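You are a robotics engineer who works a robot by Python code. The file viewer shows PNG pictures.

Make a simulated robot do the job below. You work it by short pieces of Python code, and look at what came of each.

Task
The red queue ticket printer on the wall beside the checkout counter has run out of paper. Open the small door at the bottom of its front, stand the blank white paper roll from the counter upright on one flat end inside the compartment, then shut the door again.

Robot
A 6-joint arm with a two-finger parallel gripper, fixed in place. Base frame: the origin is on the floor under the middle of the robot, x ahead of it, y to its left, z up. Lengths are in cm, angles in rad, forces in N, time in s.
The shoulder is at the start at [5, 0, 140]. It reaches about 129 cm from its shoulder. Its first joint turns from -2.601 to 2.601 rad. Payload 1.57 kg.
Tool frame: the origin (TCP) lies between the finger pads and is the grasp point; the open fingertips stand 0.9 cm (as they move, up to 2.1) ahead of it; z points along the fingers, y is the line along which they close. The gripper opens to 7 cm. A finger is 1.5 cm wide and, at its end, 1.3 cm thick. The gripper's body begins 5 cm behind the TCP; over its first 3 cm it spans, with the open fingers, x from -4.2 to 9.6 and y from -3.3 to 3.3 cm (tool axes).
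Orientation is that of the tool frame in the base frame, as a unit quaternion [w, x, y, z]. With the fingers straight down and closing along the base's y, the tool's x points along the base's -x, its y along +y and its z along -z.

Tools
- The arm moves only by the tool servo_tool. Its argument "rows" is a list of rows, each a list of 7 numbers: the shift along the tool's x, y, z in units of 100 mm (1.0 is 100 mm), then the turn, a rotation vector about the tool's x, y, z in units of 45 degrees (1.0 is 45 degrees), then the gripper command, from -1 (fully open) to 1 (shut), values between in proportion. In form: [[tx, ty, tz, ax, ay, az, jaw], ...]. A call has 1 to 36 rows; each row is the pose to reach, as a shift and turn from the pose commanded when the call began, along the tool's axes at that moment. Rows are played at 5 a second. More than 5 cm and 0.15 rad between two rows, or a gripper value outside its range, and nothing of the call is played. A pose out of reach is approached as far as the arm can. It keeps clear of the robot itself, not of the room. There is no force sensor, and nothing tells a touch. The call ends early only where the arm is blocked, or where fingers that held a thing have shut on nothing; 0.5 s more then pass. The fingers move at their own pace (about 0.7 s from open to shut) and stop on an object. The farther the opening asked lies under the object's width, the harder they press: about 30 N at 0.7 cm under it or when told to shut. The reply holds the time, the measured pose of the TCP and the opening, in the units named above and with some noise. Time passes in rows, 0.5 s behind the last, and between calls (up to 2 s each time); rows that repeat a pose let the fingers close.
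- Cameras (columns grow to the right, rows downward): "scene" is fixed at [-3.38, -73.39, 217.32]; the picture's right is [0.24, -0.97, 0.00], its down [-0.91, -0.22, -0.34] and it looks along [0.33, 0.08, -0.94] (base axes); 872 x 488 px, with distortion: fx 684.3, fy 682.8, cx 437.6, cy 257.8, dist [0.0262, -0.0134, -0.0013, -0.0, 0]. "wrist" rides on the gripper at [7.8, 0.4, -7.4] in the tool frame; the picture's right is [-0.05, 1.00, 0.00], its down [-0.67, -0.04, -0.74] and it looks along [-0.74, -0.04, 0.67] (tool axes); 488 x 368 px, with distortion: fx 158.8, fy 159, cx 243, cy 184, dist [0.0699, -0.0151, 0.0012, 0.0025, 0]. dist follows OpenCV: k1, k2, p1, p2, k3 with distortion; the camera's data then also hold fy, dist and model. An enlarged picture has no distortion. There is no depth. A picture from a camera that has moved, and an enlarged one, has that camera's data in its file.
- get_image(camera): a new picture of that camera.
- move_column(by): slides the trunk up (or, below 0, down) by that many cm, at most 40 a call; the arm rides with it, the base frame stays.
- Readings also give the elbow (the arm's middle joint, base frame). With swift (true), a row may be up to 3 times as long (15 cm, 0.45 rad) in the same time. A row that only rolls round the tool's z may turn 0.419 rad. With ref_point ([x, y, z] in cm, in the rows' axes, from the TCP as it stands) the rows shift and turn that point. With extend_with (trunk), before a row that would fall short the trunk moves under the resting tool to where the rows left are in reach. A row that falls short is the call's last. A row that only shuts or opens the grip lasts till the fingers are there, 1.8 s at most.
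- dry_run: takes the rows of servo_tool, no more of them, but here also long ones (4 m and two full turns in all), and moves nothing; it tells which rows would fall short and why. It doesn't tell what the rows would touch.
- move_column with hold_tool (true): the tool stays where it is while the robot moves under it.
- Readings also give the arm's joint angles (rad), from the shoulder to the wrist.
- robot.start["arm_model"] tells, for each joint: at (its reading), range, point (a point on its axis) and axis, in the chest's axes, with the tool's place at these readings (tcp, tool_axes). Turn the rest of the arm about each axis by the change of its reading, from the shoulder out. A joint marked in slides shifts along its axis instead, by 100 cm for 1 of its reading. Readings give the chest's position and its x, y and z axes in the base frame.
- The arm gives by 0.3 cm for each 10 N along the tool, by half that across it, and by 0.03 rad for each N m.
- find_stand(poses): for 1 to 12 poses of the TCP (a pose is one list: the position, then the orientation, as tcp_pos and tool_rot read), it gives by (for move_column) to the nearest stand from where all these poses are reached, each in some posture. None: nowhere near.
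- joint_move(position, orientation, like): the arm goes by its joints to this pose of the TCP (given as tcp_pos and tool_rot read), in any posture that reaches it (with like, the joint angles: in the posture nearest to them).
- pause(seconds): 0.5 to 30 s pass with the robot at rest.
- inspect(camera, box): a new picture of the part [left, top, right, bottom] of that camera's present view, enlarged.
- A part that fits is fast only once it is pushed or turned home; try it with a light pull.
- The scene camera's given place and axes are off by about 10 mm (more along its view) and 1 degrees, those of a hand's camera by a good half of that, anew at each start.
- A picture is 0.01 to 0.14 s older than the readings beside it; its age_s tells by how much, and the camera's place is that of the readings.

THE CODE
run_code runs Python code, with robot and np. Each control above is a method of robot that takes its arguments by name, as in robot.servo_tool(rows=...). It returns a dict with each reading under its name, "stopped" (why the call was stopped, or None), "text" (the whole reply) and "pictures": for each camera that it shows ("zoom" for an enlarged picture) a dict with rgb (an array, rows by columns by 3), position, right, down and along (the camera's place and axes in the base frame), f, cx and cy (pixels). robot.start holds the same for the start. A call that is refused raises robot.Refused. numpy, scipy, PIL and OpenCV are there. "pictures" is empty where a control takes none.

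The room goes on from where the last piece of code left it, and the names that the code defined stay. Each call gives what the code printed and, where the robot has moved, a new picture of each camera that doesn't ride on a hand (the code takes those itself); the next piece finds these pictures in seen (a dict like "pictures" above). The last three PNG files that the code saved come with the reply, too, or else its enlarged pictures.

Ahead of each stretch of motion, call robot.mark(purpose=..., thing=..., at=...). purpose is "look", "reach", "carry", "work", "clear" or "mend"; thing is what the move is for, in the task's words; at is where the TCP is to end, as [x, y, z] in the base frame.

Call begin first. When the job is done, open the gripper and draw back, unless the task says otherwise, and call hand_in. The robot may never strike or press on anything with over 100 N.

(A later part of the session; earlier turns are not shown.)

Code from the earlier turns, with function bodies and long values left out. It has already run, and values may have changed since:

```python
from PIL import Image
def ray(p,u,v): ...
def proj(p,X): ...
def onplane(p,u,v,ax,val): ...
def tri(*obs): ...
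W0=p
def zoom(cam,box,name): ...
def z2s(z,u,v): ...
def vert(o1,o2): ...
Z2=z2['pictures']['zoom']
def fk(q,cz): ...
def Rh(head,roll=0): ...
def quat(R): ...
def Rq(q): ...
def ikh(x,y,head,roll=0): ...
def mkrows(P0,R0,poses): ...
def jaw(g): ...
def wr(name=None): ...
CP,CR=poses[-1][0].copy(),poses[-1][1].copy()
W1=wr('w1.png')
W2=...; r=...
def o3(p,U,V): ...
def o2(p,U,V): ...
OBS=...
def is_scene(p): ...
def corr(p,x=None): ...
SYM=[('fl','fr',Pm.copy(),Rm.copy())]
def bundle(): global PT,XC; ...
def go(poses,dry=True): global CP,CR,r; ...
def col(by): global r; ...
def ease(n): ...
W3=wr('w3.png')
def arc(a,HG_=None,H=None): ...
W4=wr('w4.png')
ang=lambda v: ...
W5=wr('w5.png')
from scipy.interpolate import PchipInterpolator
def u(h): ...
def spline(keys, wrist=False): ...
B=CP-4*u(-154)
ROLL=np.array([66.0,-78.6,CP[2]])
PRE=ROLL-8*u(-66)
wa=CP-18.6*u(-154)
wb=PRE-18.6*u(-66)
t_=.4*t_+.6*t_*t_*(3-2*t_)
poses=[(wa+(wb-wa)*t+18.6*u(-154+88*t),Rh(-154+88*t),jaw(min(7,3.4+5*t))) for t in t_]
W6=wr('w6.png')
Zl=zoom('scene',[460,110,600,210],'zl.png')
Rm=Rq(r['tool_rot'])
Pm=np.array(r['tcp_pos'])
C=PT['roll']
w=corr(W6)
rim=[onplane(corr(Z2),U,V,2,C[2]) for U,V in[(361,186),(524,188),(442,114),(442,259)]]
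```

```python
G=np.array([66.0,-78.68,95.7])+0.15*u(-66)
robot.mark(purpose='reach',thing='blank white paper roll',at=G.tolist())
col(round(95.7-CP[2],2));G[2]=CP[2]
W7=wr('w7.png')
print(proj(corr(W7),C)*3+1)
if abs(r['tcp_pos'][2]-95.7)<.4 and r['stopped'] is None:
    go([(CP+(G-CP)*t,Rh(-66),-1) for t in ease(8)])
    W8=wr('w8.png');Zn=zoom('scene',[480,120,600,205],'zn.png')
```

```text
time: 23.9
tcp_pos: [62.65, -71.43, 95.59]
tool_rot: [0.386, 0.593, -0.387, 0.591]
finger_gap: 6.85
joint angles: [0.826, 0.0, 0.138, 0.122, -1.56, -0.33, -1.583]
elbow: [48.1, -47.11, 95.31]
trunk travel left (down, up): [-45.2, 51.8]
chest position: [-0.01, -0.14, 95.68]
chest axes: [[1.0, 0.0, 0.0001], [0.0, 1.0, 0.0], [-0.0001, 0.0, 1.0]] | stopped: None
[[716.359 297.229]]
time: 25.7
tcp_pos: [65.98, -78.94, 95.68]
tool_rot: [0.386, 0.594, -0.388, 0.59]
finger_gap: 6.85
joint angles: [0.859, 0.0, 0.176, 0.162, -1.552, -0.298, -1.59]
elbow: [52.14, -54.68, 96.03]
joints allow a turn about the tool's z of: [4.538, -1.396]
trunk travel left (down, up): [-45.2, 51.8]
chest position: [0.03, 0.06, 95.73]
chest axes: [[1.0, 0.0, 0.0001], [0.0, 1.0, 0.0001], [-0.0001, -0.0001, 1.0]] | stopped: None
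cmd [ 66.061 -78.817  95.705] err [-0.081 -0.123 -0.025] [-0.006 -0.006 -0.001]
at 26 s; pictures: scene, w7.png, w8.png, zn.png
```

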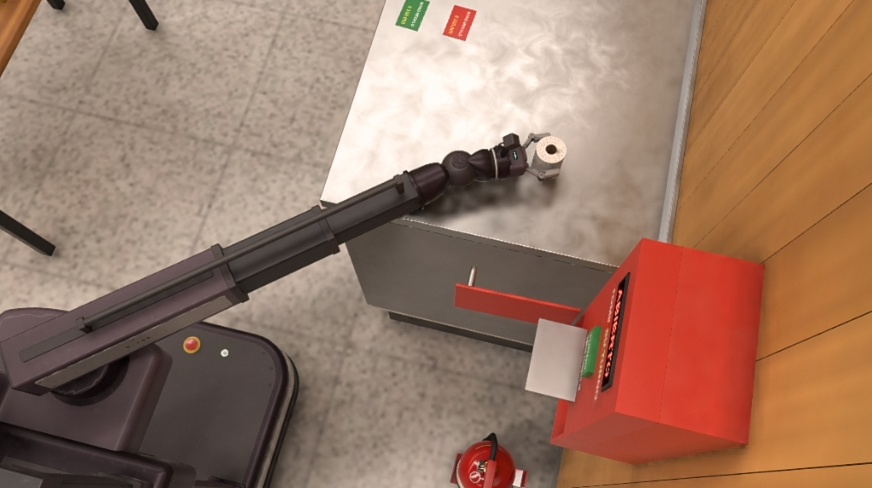

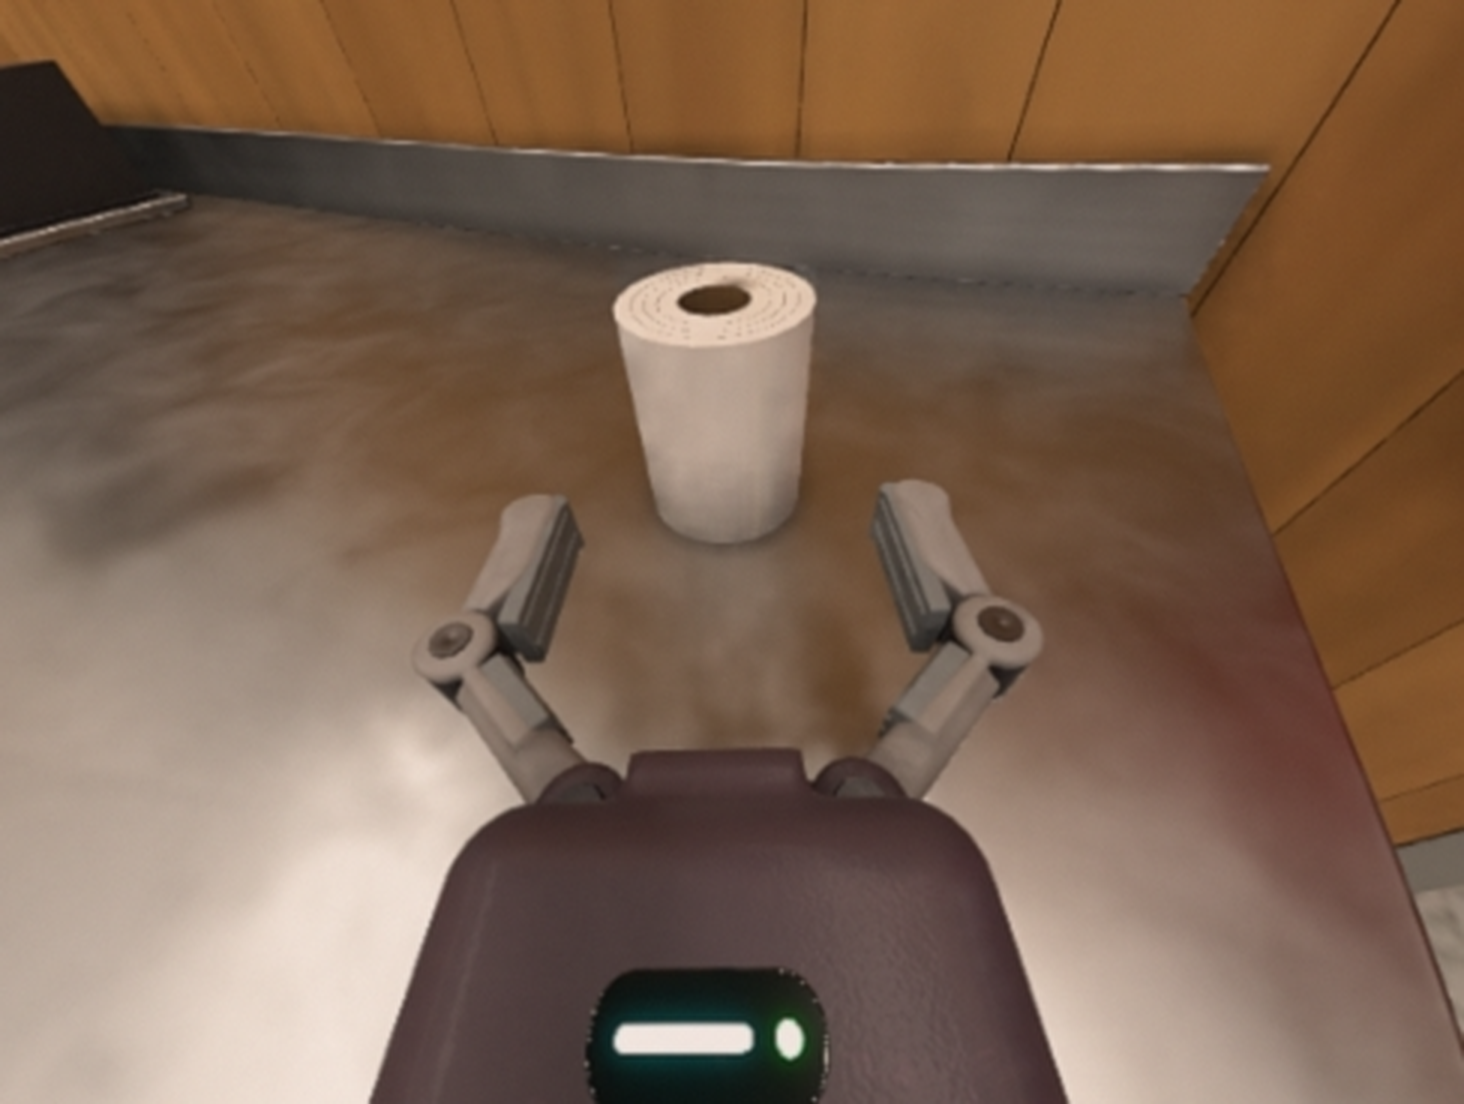

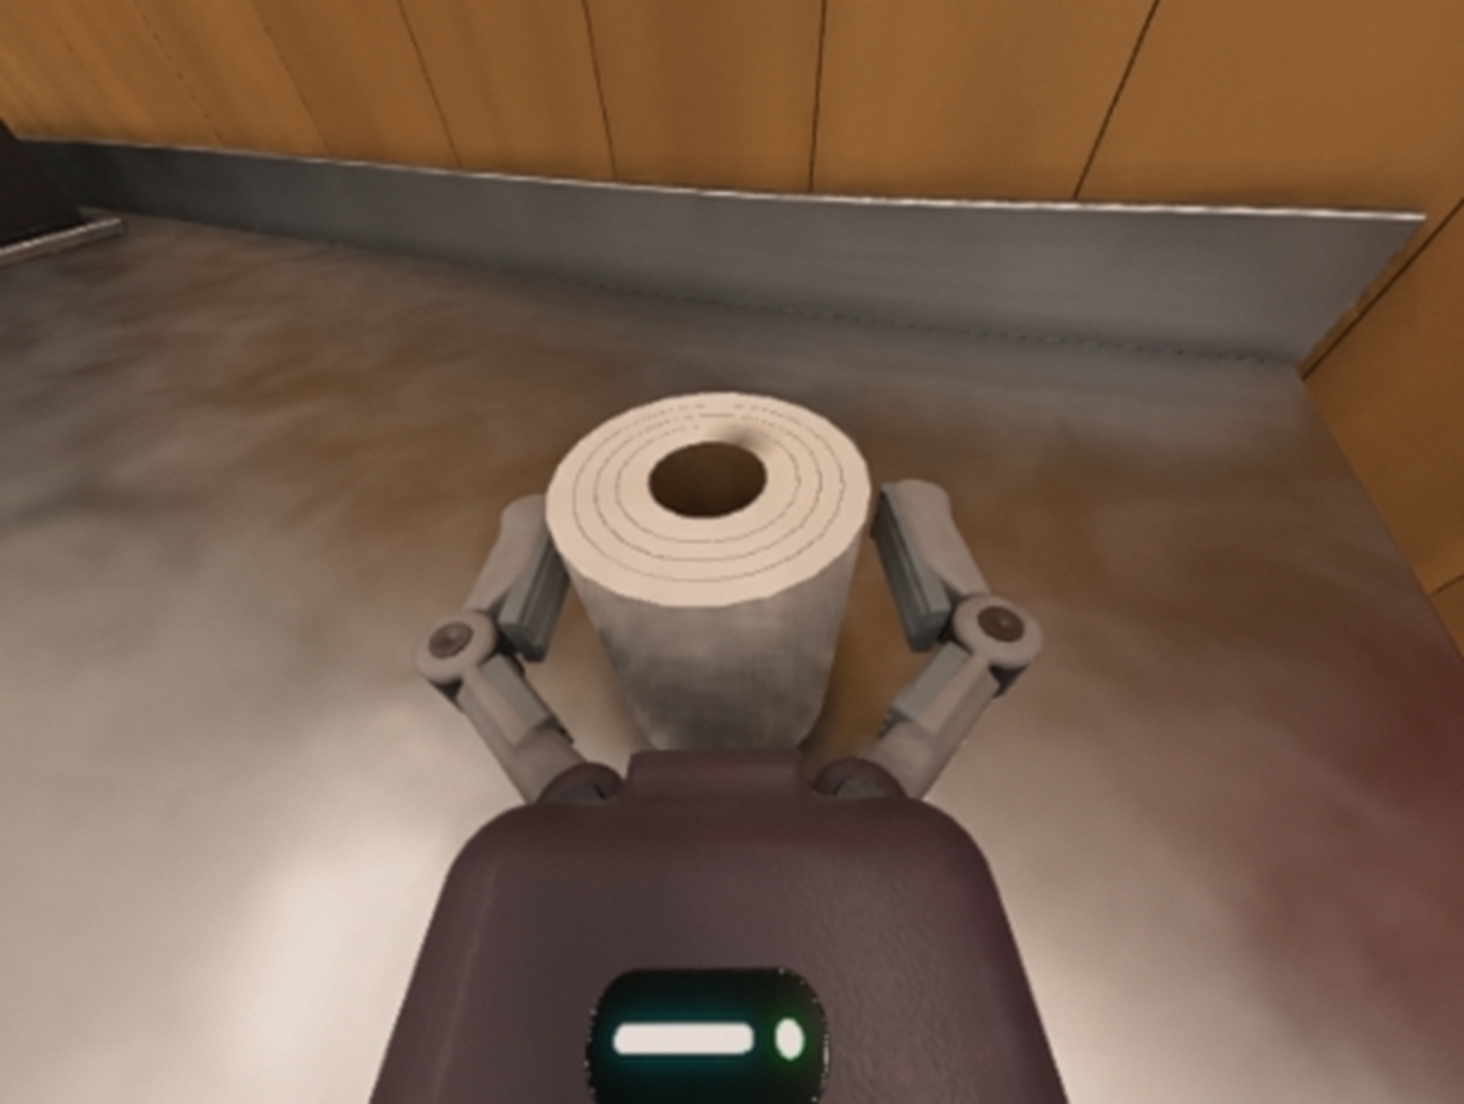

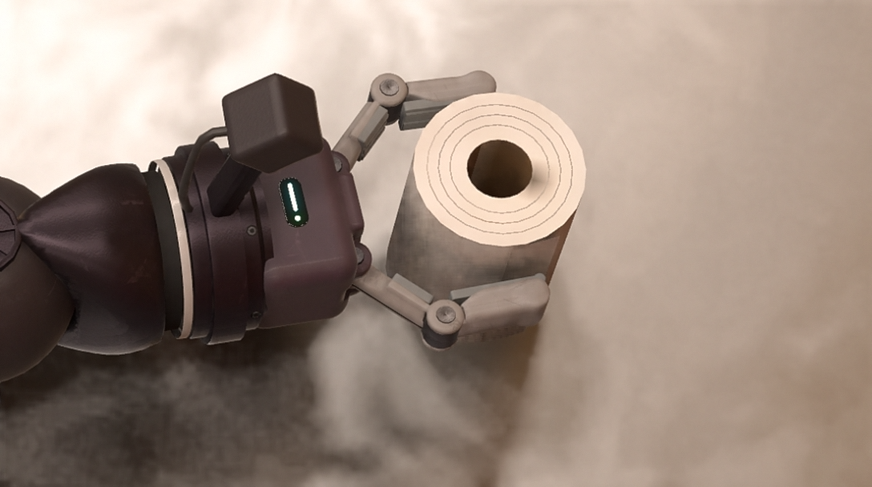

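```python
go([(CP.copy(),Rh(-66),jaw(5.15))])
W9=wr()
ZG=r['tcp_pos'][2]
robot.mark(purpose='carry',thing='blank white paper roll',at=[21.5,-79,98.9])
if 5.5<r['finger_gap']<6.3: col(3.2)
W10=wr('w10.png');Zo=zoom('scene',[480,110,600,195],'zo.png')
print('opening top corner',onplane(*o3(corr(W4),653,133),1,-89.9),onplane(*o3(corr(W5),588,100),1,-89.9),tri(o3(corr(W4),653,133),o3(corr(W5),588,100)))
print('back corner',onplane(*o3(corr(W4),545,175),0,11.7),onplane(*o3(corr(W5),440,160),0,11.7))
def bez(Ps,t):
    Ps=[np.array(p,float) for p in Ps]
    while len(Ps)>1: Ps=[a+(b-a)*t for a,b in zip(Ps,Ps[1:])]
    return Ps[0]
def along(Ps,n,wt=.25,k=.7):
    T=np.linspace(0,1,400);X=np.array([bez(Ps,t) for t in T]);D=np.diff(X,axis=0)
    L=np.r_[0,np.cumsum(np.sqrt(D[:,0]**2+D[:,1]**2+(wt*D[:,2])**2))]
    t=np.linspace(0,1,n+1)[1:];t=(1-k)*t+k*t*t*(3-2*t)
    return [bez(Ps,x) for x in np.interp(t*L[-1],L,T)]
def clear(X,rad=3.0):
    obs=[np.array([31.7,y,0]) for y in np.linspace(-67.4,-89,20)]+[np.array([36.4,-69.6,0])]
    out=[]
    for x in X:
        P=np.array([x[0],x[1],0]);h=x[2]
        pts=[(P,rad),(P-2.5*u(h)+4.4*u(h+90),.9),(P-2.5*u(h)-4.4*u(h+90),.9),(P+.8*u(h)+4*u(h+90),.7),(P+.8*u(h)-4*u(h+90),.7),(P-8*u(h),4),(P-13*u(h),4),(P-18.6*u(h),4)]
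        out.append(min(np.linalg.norm(a-o)-b for a,b in pts for o in obs))
    return np.array(out)
X=along([(CP[0],CP[1],-66),(52,-58,-78),(20,-47,-106),(21.3,-79,-90)],22)
for x,c in zip(X,clear(X)): print(x,round(c,1),np.array(ikh(*x))[[0,2,5]])
```

```text
time: 26.9
tcp_pos: [65.94, -78.91, 95.73]
tool_rot: [0.385, 0.594, -0.385, 0.592]
finger_gap: 5.91
joint angles: [0.86, 0.0, 0.176, 0.161, -1.56, -0.291, -1.583]
elbow: [51.81, -54.52, 95.92]
joints allow a turn about the tool's z of: [4.538, -1.396]
trunk travel left (down, up): [-45.2, 51.8]
chest position: [0.03, 0.07, 95.73]
chest axes: [[1.0, 0.0, 0.0001], [0.0, 1.0, 0.0], [-0.0001, 0.0, 1.0]] | stopped: None
cmd [ 66.061 -78.817  95.705] err [-0.121 -0.093  0.025] [ 0.    -0.002 -0.002]
time: 27.9
tcp_pos: [65.94, -79.03, 98.86]
tool_rot: [0.386, 0.593, -0.385, 0.593]
finger_gap: 5.91
joint angles: [0.86, 0.0, 0.176, 0.161, -1.571, -0.291, -1.573]
elbow: [51.92, -54.08, 98.77]
trunk travel left (down, up): [-48.4, 48.6]
chest position: [0.07, 0.01, 98.88]
chest axes: [[1.0, 0.0, -0.0001], [0.0, 1.0, 0.0002], [0.0001, -0.0002, 1.0]] | stopped: None
opening top corner [ 11.726 -89.9   104.27 ] [ 11.732 -89.9   104.208] (array([ 11.71, -89.92, 104.24]), [0.03, 0.03])
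back corner [  11.7   -103.573  101.208] [  11.7   -103.867  101.018]
[ 65.389 -77.849 -66.574] 19.3 [ 0.854  0.163 -0.308]
[ 64.38  -76.484 -67.437] 19.2 [ 0.849  0.155 -0.328]
[ 63.026 -74.796 -68.594] 18.9 [ 0.843  0.145 -0.354]
[ 61.322 -72.863 -70.049] 18.4 [ 0.837  0.133 -0.386]
[ 59.265 -70.765 -71.796] 17.0 [ 0.831  0.119 -0.422]
[ 56.861 -68.585 -73.821] 14.8 [ 0.827  0.105 -0.461]
[ 54.122 -66.405 -76.1  ] 12.7 [ 0.825  0.089 -0.503]
[ 51.066 -64.312 -78.598] 10.8 [ 0.827  0.073 -0.544]
[ 47.718 -62.398 -81.268] 8.8 [ 0.835  0.057 -0.584]
[ 44.111 -60.77  -84.048] 7.8 [ 0.85   0.041 -0.617]
[ 40.29  -59.559 -86.853] 7.6 [ 0.875  0.027 -0.641]
[ 36.328 -58.938 -89.557] 6.6 [ 0.913  0.015 -0.65 ]
[ 32.368 -59.13  -91.963] 5.3 [ 0.967  0.006 -0.638]
[ 28.694 -60.354 -93.772] 4.7 [ 1.034  0.003 -0.603]
[ 25.713 -62.601 -94.697] 3.5 [ 1.104  0.007 -0.549]
[ 23.656 -65.477 -94.739] 3.5 [ 1.165  0.015 -0.489]
[ 22.406 -68.506 -94.172] 3.9 [ 1.212  0.027 -0.432]
[ 21.72  -71.386 -93.293] 4.6 [ 1.246  0.039 -0.382]
[ 21.392 -73.956 -92.312] 4.9 [ 1.271  0.05  -0.34 ]
[ 21.274 -76.123 -91.374] 5.1 [ 1.288  0.059 -0.307]
[ 21.267 -77.823 -90.578] 5.1 [ 1.3    0.067 -0.281]
[ 21.3 -79.  -90. ] 5.1 [ 1.308  0.073 -0.263]
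at 28 s; pictures: scene, w10.png, zo.png
```

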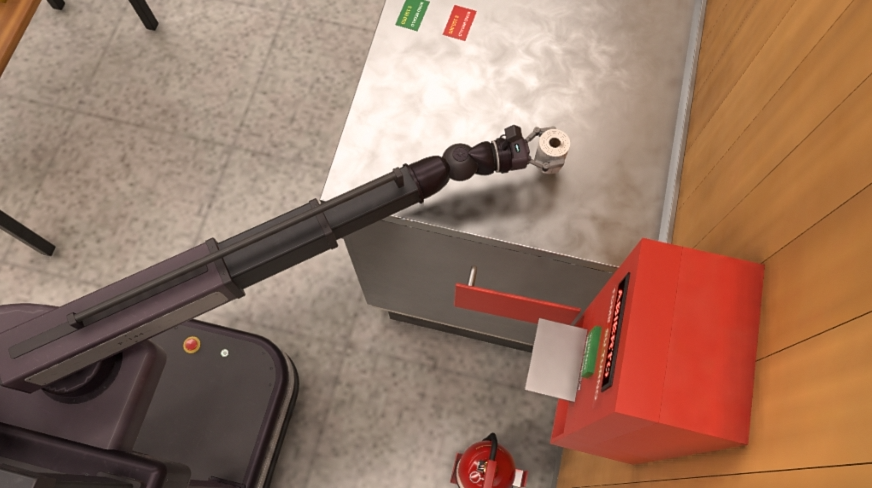

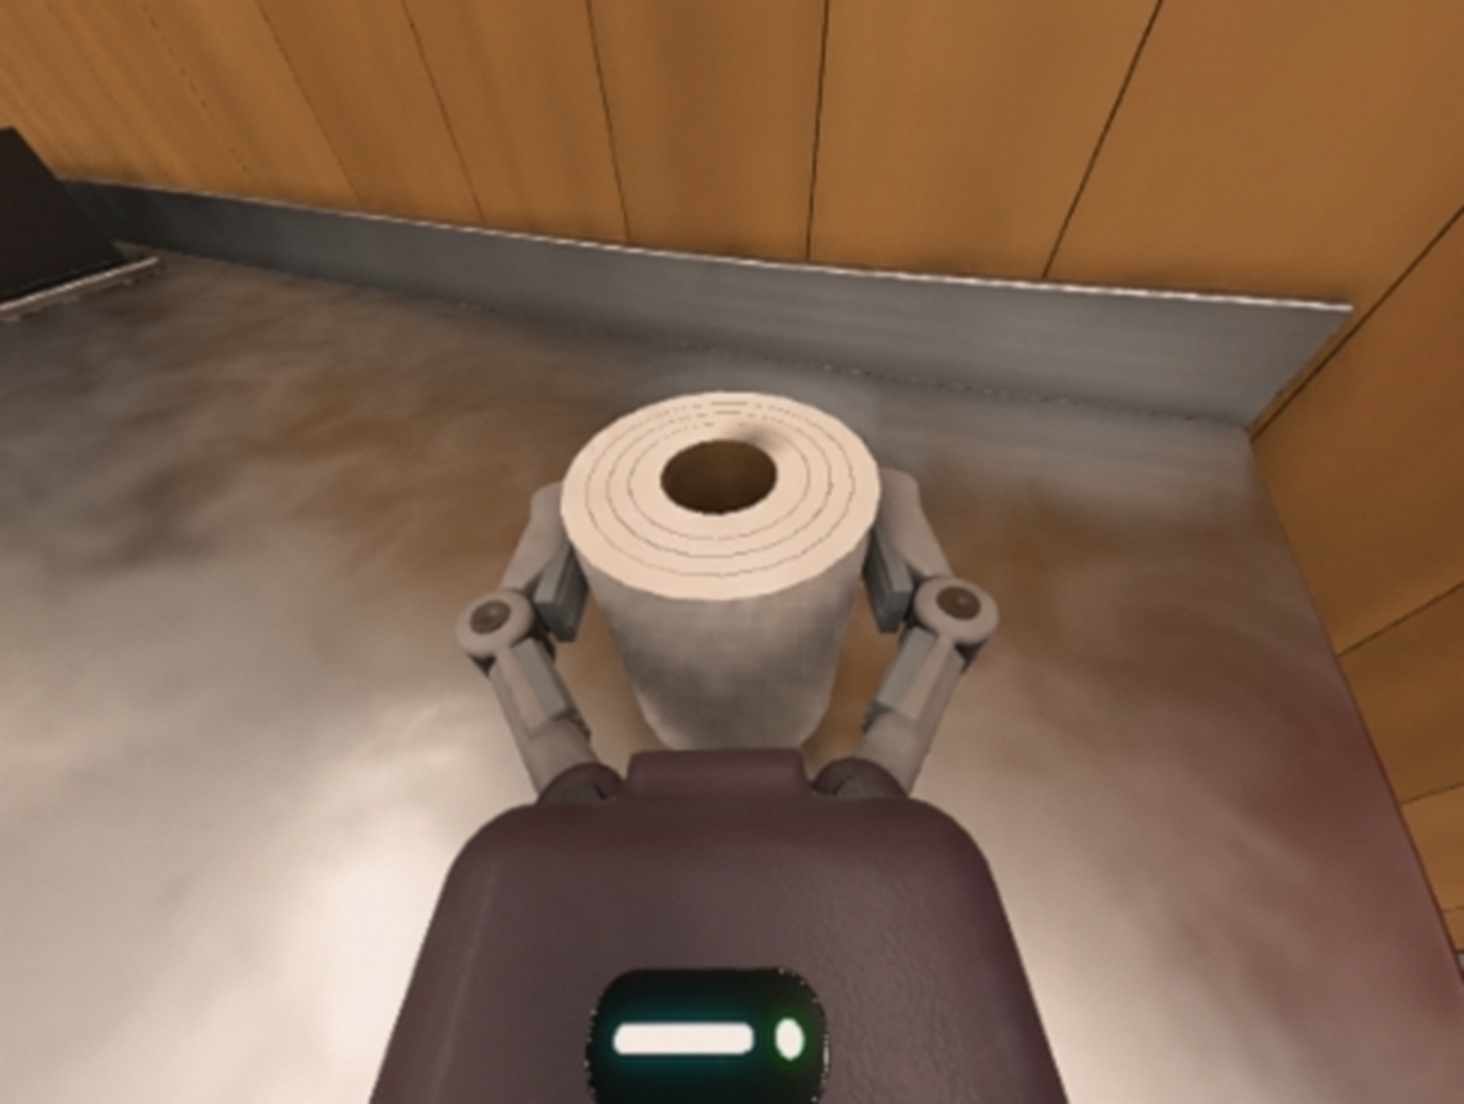

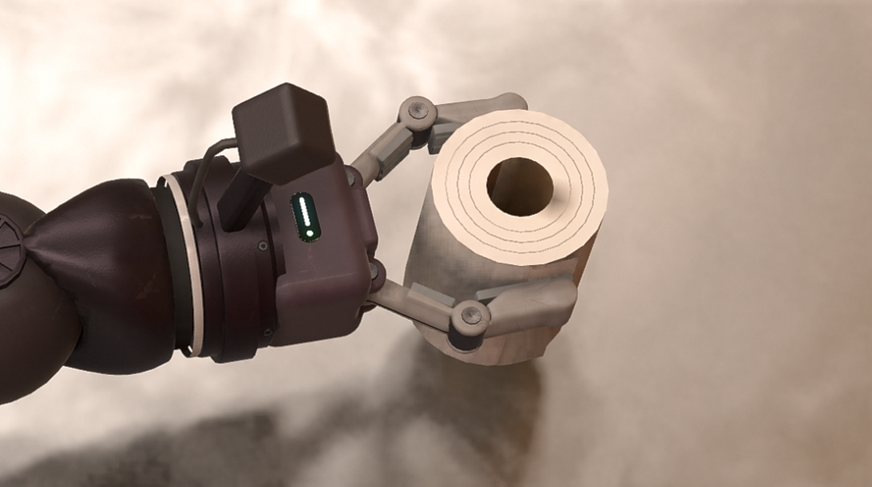

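```python
X=along([(CP[0],CP[1],-66),(52,-58,-80),(19.5,-47,-115),(21.3,-80,-90)],26,k=.6)
print(clear(X).min(),min(ikh(*x)[2] for x in X))
robot.mark(purpose='carry',thing='blank white paper roll',at=[21.3,-80,float(CP[2])])
assert clear(X).min()>2.8
go([(np.array([x[0],x[1],CP[2]]),Rh(x[2]),jaw(5.15)) for x in X])
W11=wr('w11.png');Zp=zoom('scene',[420,280,620,450],'zp.png')
```

```text
3.03432611092129 0.008797683841329942
time: 33.5
tcp_pos: [21.26, -80.14, 98.71]
tool_rot: [-0.5, -0.5, 0.502, -0.498]
finger_gap: 5.91
joint angles: [1.314, 0.0, 0.084, 0.072, -1.55, -0.262, -1.59]
elbow: [18.62, -52.06, 98.83]
joints allow a turn about the tool's z of: [4.538, -1.396]
trunk travel left (down, up): [-48.4, 48.6]
chest position: [0.05, 0.0, 98.88]
chest axes: [[1.0, 0.0, 0.0001], [0.0, 1.0, 0.0001], [-0.0001, -0.0001, 1.0]] | stopped: None
cmd [ 21.3   -80.     98.905] err [-0.04  -0.14  -0.195] [-0.004 -0.004 -0.   ]
at 33 s; pictures: scene, w11.png, zp.png
```

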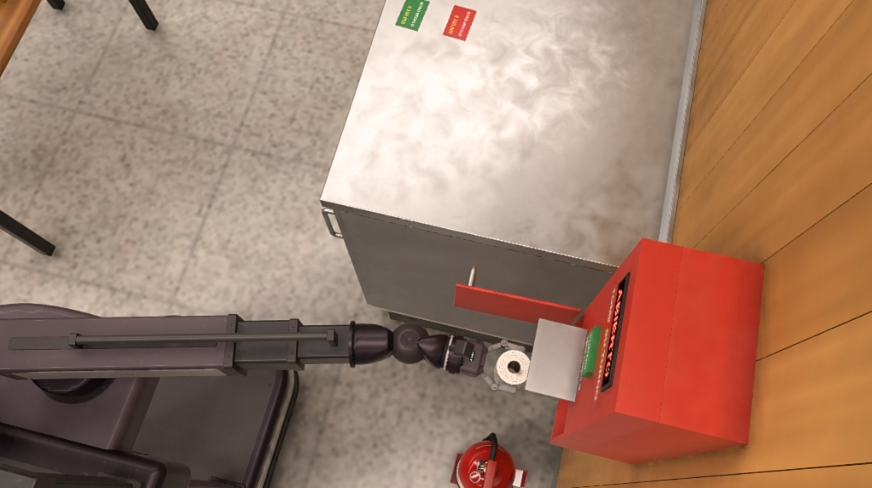

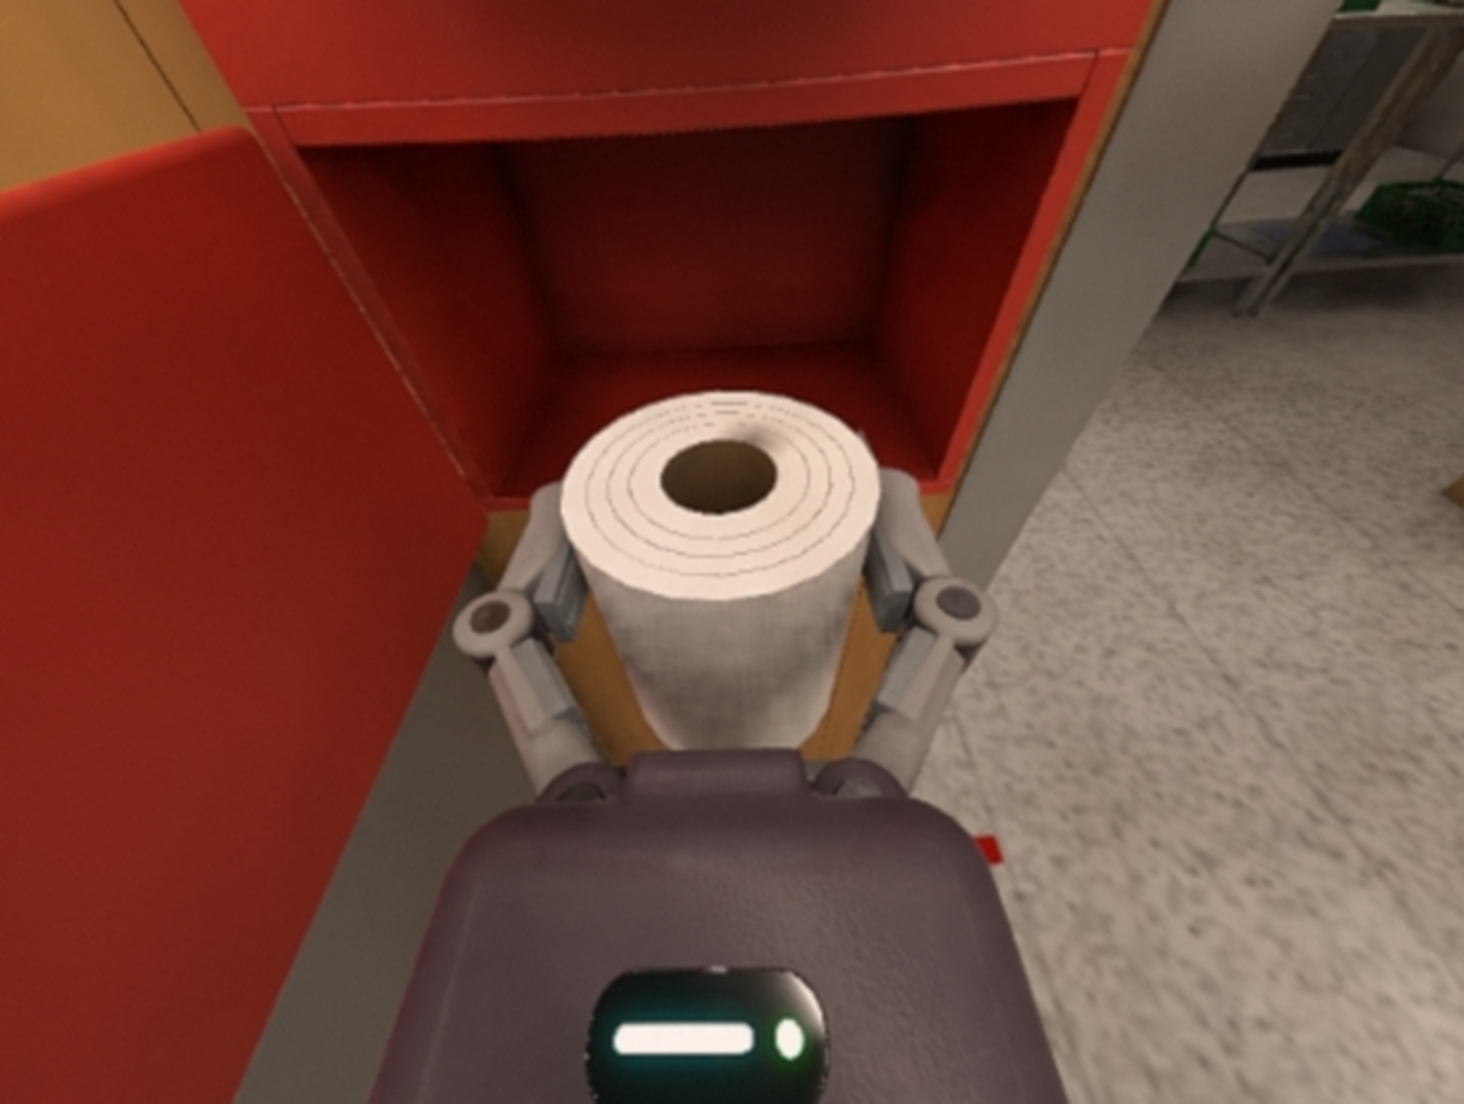

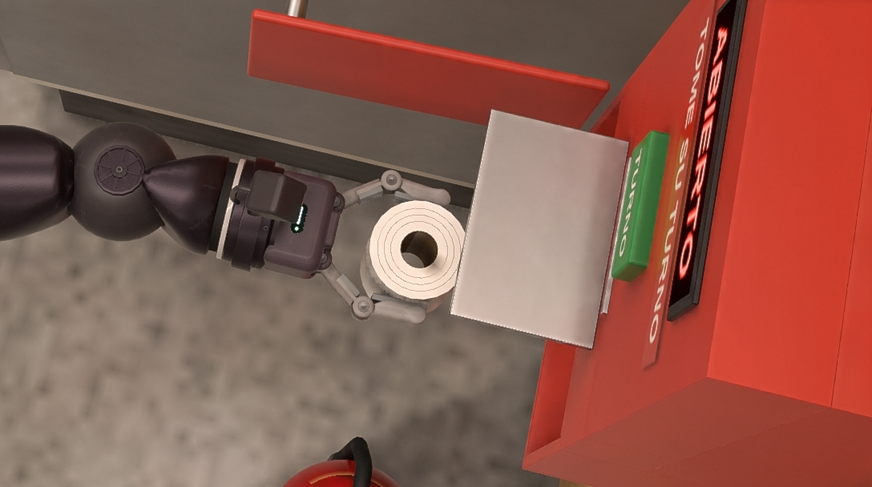

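```python
w=corr(W11)
for n,(U,V) in dict(tl=(297,147),tr=(1079,98),bl=(503,497),br=(938,479),bot_l=(487,512),bot_r=(950,491)).items(): print(n,onplane(*o3(w,U,V),1,-89.9))
print('back',onplane(*o3(w,555,357),2,92.1),onplane(*o3(w,873,340),2,92.1),'grey',onplane(*o3(w,860,431),2,92.2))
Zq=robot.inspect(camera='wrist',box=[240,110,330,180])['pictures']['zoom']
Image.fromarray((255*(Zq['rgb']/255.)**.6).astype('uint8')).resize((976,736),Image.LANCZOS).save('zq.png')
Image.fromarray(W1['rgb'][180:260,190:270]).resize((960,960),Image.LANCZOS).save('w1c.png')
for n,Wx in dict(W2=W2,W3=W3,W4=W4,W5=W5,W11=W11).items():
    print(n,Wx['position'],[proj(corr(Wx),[[16,-81.9,h],[27.7,-81.9,h]]).round(0).tolist() for h in (108,109,110.5)])
Zr=zoom('scene',[520,305,610,410],'zr.png')
```

```text
tl [ 32.074 -89.9   104.387]
tr [ 11.758 -89.9   104.371]
bl [ 31.721 -89.9    92.165]
br [ 11.668 -89.9    92.08 ]
bot_l [ 32.84  -89.9    91.272]
bot_r [ 10.917 -89.9    91.316]
back [  32.443 -103.728   92.1  ] [  11.736 -103.769   92.1  ] grey [ 14.432 -93.787  92.2  ]
W2 [ 13.63 -67.77 107.74] [[[193.0, -10.0], [-10.0, 8.0]], [[187.0, -42.0], [-22.0, -12.0]], [[178.0, -98.0], [-16.0, -25.0]]]
W3 [ 13.08 -77.61 107.87] [[[57.0, -15.0], [5429.0, 1131.0]], [[37.0, -78.0], [27911.0, 6456.0]], [[12588.0, 19308.0], [1035127.0, 303206.0]]]
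W4 [ 24.61 -67.33 107.82] [[[215.0, -9.0], [-29.0, 10.0]], [[212.0, -36.0], [-35.0, -10.0]], [[207.0, -82.0], [85.0, 60.0]]]
W5 [ 42.96 -65.92 107.65] [[[219.0, -5.0], [146.0, -4.0]], [[218.0, -19.0], [139.0, -24.0]], [[216.0, -41.0], [129.0, -58.0]]]
W11 [ 20.75 -72.86 106.78] [[[399.0, -84.0], [20.0, -47.0]], [[407.0, -121.0], [19.0, -67.0]], [[202.0, 283.0], [352.0, 316.0]]]
at 33 s; pictures: zq.png, w1c.png, zr.png
```

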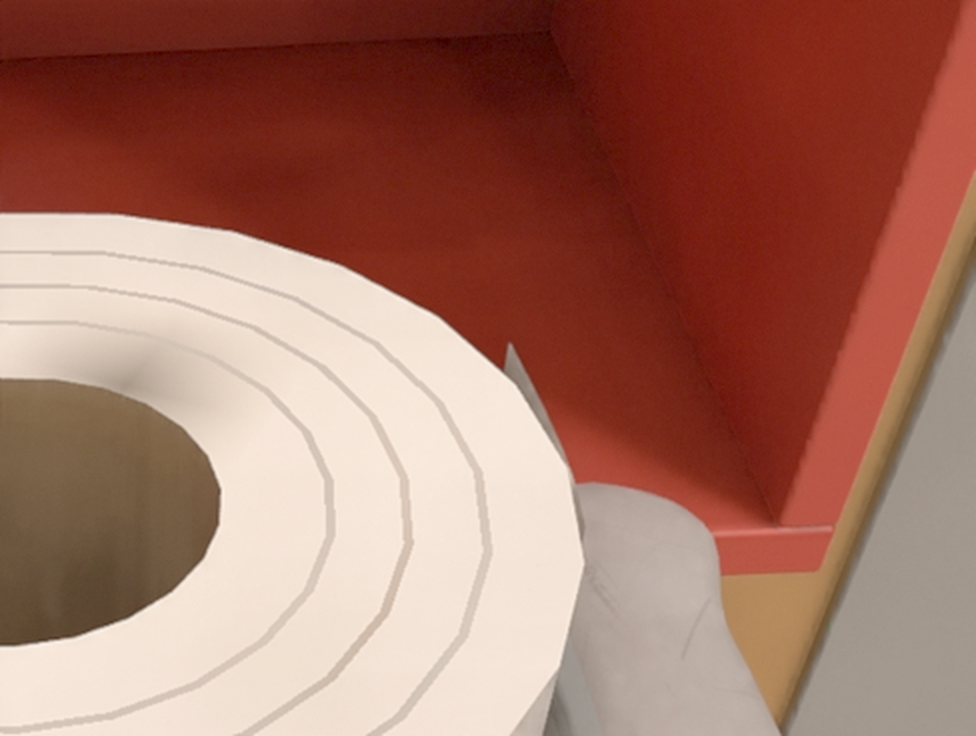

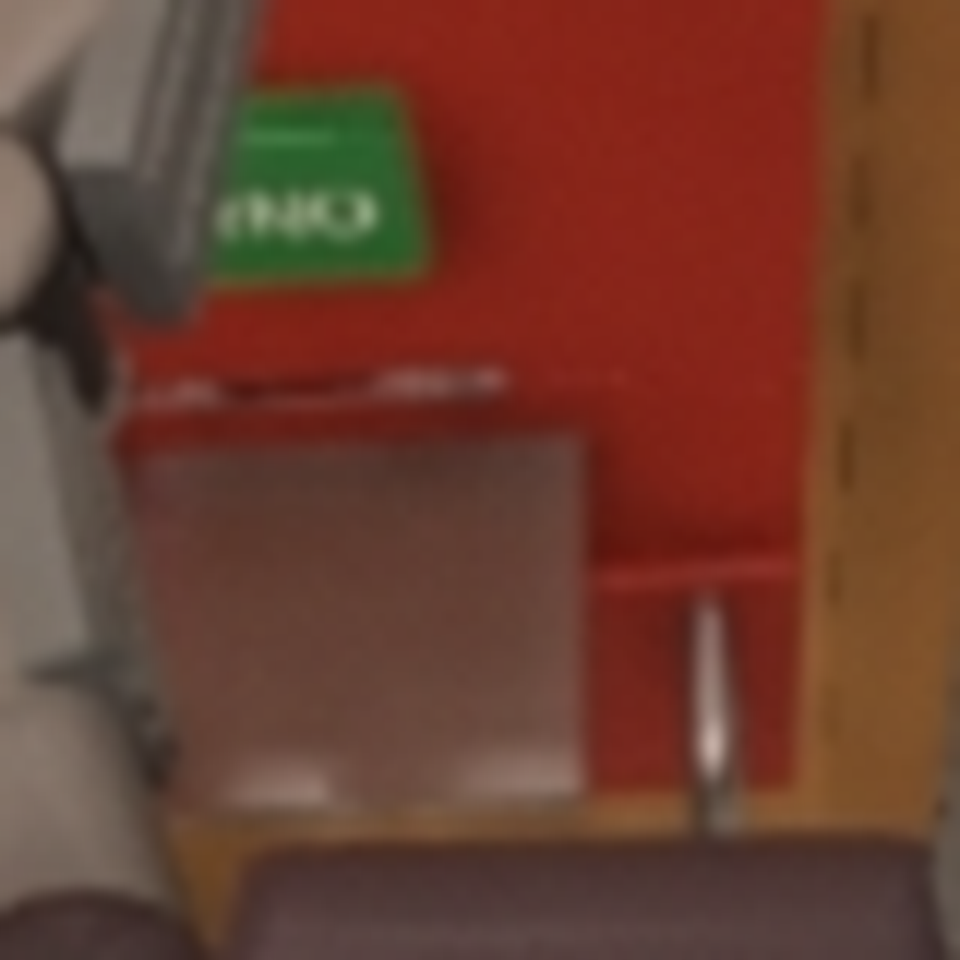

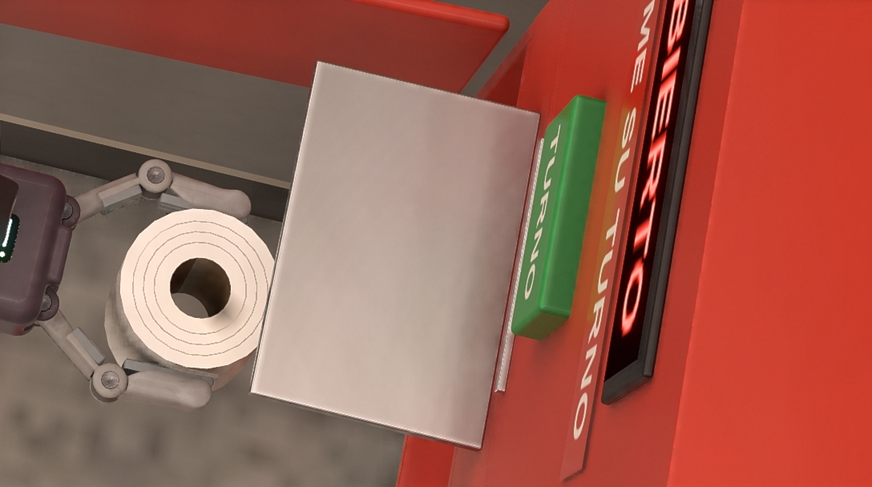

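```python
zt1=onplane(corr(W1),238.25,215.5,1,-89.9);print('tray by wrist',zt1,'door top',onplane(corr(W1),190+700/12-.5,180+570/12-.5,1,-89.3))
for h in (109,110,110.5,111): print(h,(onplane(corr(Zr),481,447,2,h)+onplane(corr(Zr),540,113,2,h))/2)
cf=onplane(corr(Zp),307,185,2,107.5);print('camera front',cf)
assert zt1[2]>110 and cf[1]-(-80.1)>5.8
IN=np.array([21.6,-94.6,CP[2]])
robot.mark(purpose='carry',thing='blank white paper roll',at=[21.6,-94.6,97.7])
go([(CP+(IN-CP)*t,Rh(-90),jaw(5.15)) for t in ease(11)])
W12=wr('w12.png');Zs=zoom('scene',[460,290,620,450],'zs.png')
```

```text
tray by wrist [ 16.01  -89.9   110.584] door top [ 13.591 -89.3   105.075]
109 [ 22.335 -90.035 109.   ]
110 [ 22.102 -89.876 110.   ]
110.5 [ 21.986 -89.796 110.5  ]
111 [ 21.869 -89.716 111.   ]
camera front [ 21.801 -72.712 107.5  ]
time: 36.0
tcp_pos: [21.48, -94.65, 98.87]
tool_rot: [-0.499, -0.501, 0.503, -0.498]
finger_gap: 5.91
joint angles: [1.356, 0.0, 0.155, 0.143, -1.548, -0.218, -1.592]
elbow: [19.64, -66.45, 98.98]
joints allow a turn about the tool's z of: [4.538, -1.396]
trunk travel left (down, up): [-48.4, 48.6]
chest position: [0.04, -0.01, 98.88]
chest axes: [[1.0, 0.0, 0.0002], [0.0, 1.0, 0.0002], [-0.0002, -0.0002, 1.0]] | stopped: None
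cmd [ 21.6   -94.6    98.905] err [-0.12  -0.05  -0.035] [-0.003 -0.007  0.001]
at 36 s; pictures: scene, w12.png, zs.png
```

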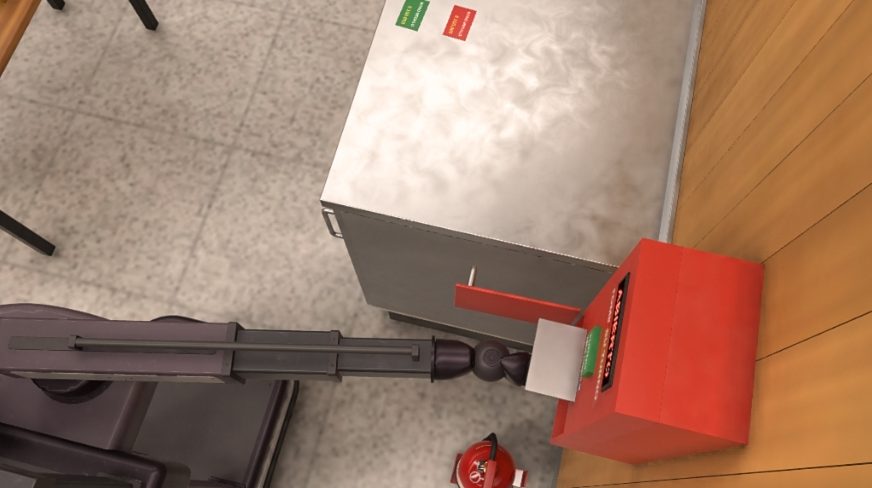

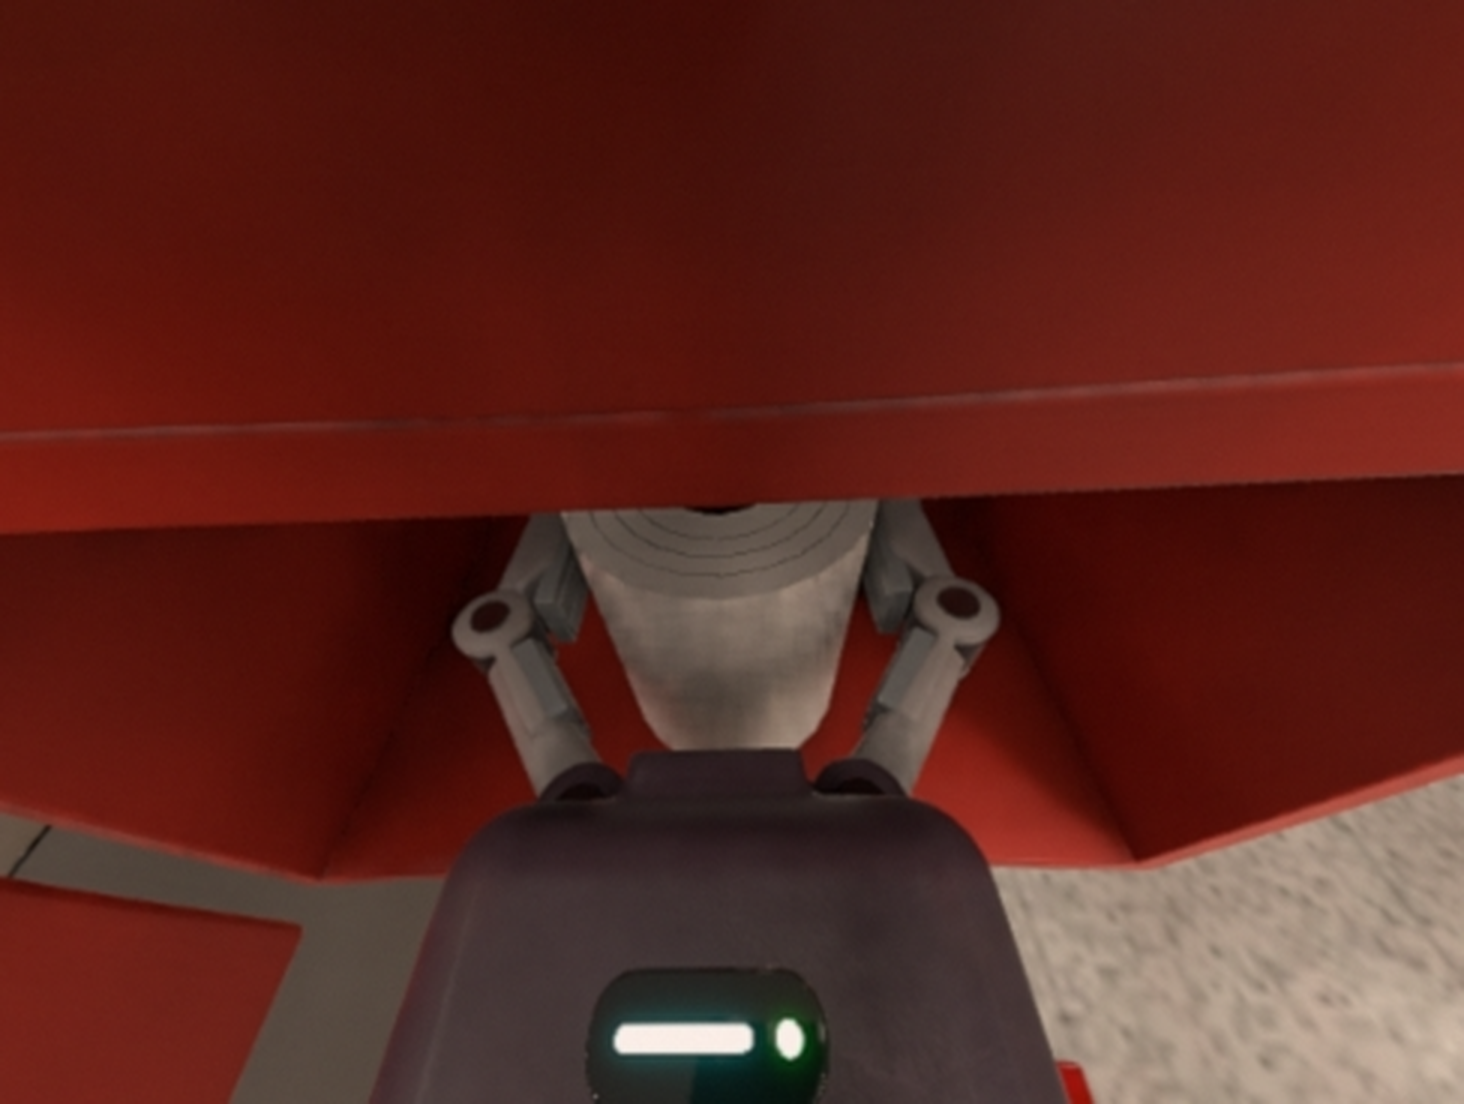

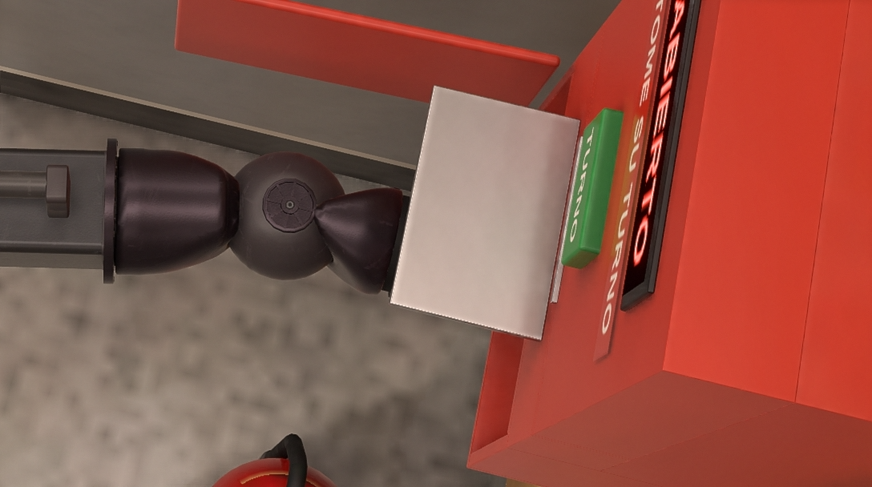

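```python
print(tri(o3(corr(W12),320,877),o3(corr(W11),503,497)),tri(o3(corr(W12),1139,859),o3(corr(W11),938,479),(corr(Zq),390,262)))
print(tri(o3(corr(W6),1141,368),o3(corr(W7),1187,296),o3(corr(W8),1296,366),o3(corr(W10),1246,428),o3(corr(W1),499,648),o2(corr(W0),134,266)))
for h in (89.8,90,90.2,90.4): print(h,np.linalg.norm((onplane(*o3(corr(W7),728,544),2,h)-C)[:2]),np.linalg.norm((onplane(*o3(corr(W6),733,610),2,h)-C)[:2]))
```

```text
(array([ 31.83, -89.85,  92.32]), [0.18, 0.18]) (array([ 11.75, -89.89,  92.06]), [0.15, 0.08, 0.07])
(array([  47.49, -103.58,   90.17]), [0.08, 0.11, 0.05, 0.03, 0.15, 0.27])
89.8 2.6882801279565247 2.7835755670469657
90 2.874761461153561 2.923768715466956
90.2 3.0612665735067512 3.0639693889904662
90.4 3.247791368449315 3.204176599821368
at 36 s; pictures: none, as the robot has not moved
```

```python
col(-1.22)
W13=wr('w13.png')
OUT=np.array([21.3,-81,CP[2]])
robot.mark(purpose='clear',thing='blank white paper roll',at=OUT.tolist())
if r['stopped'] is None:
    poses=[(CP.copy(),Rh(-90),jaw(6.2)),(CP.copy(),Rh(-90),-1)]
    poses+=[(np.array([CP[0]+(OUT[0]-CP[0])*t**3,CP[1]+(OUT[1]-CP[1])*t,CP[2]]),Rh(-90),-1) for t in ease(9)]
    go(poses)
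W14=wr('w14.png')
```

```text
time: 36.7
tcp_pos: [21.5, -94.77, 97.53]
tool_rot: [-0.499, -0.5, 0.502, -0.498]
finger_gap: 5.91
joint angles: [1.358, 0.0, 0.155, 0.143, -1.553, -0.218, -1.587]
elbow: [19.31, -66.52, 97.74]
trunk travel left (down, up): [-47.2, 49.8]
chest position: [-0.17, 0.07, 97.71]
chest axes: [[1.0, 0.0, 0.0002], [0.0, 1.0, 0.0002], [-0.0002, -0.0002, 1.0]] | stopped: None
time: 39.5
tcp_pos: [21.14, -81.09, 97.64]
tool_rot: [-0.5, -0.5, 0.503, -0.498]
finger_gap: 6.95
joint angles: [1.316, 0.0, 0.089, 0.077, -1.548, -0.258, -1.592]
elbow: [18.97, -53.02, 97.82]
joints allow a turn about the tool's z of: [4.538, -1.396]
trunk travel left (down, up): [-47.2, 49.8]
chest position: [-0.17, 0.09, 97.75]
chest axes: [[1.0, 0.0, 0.0002], [0.0, 1.0, 0.0], [-0.0002, 0.0, 1.0]] | stopped: None
cmd [ 21.3   -81.     97.685] err [-0.16  -0.09  -0.045] [-0.005 -0.005  0.001]
at 40 s; pictures: scene, w13.png, w14.png
```

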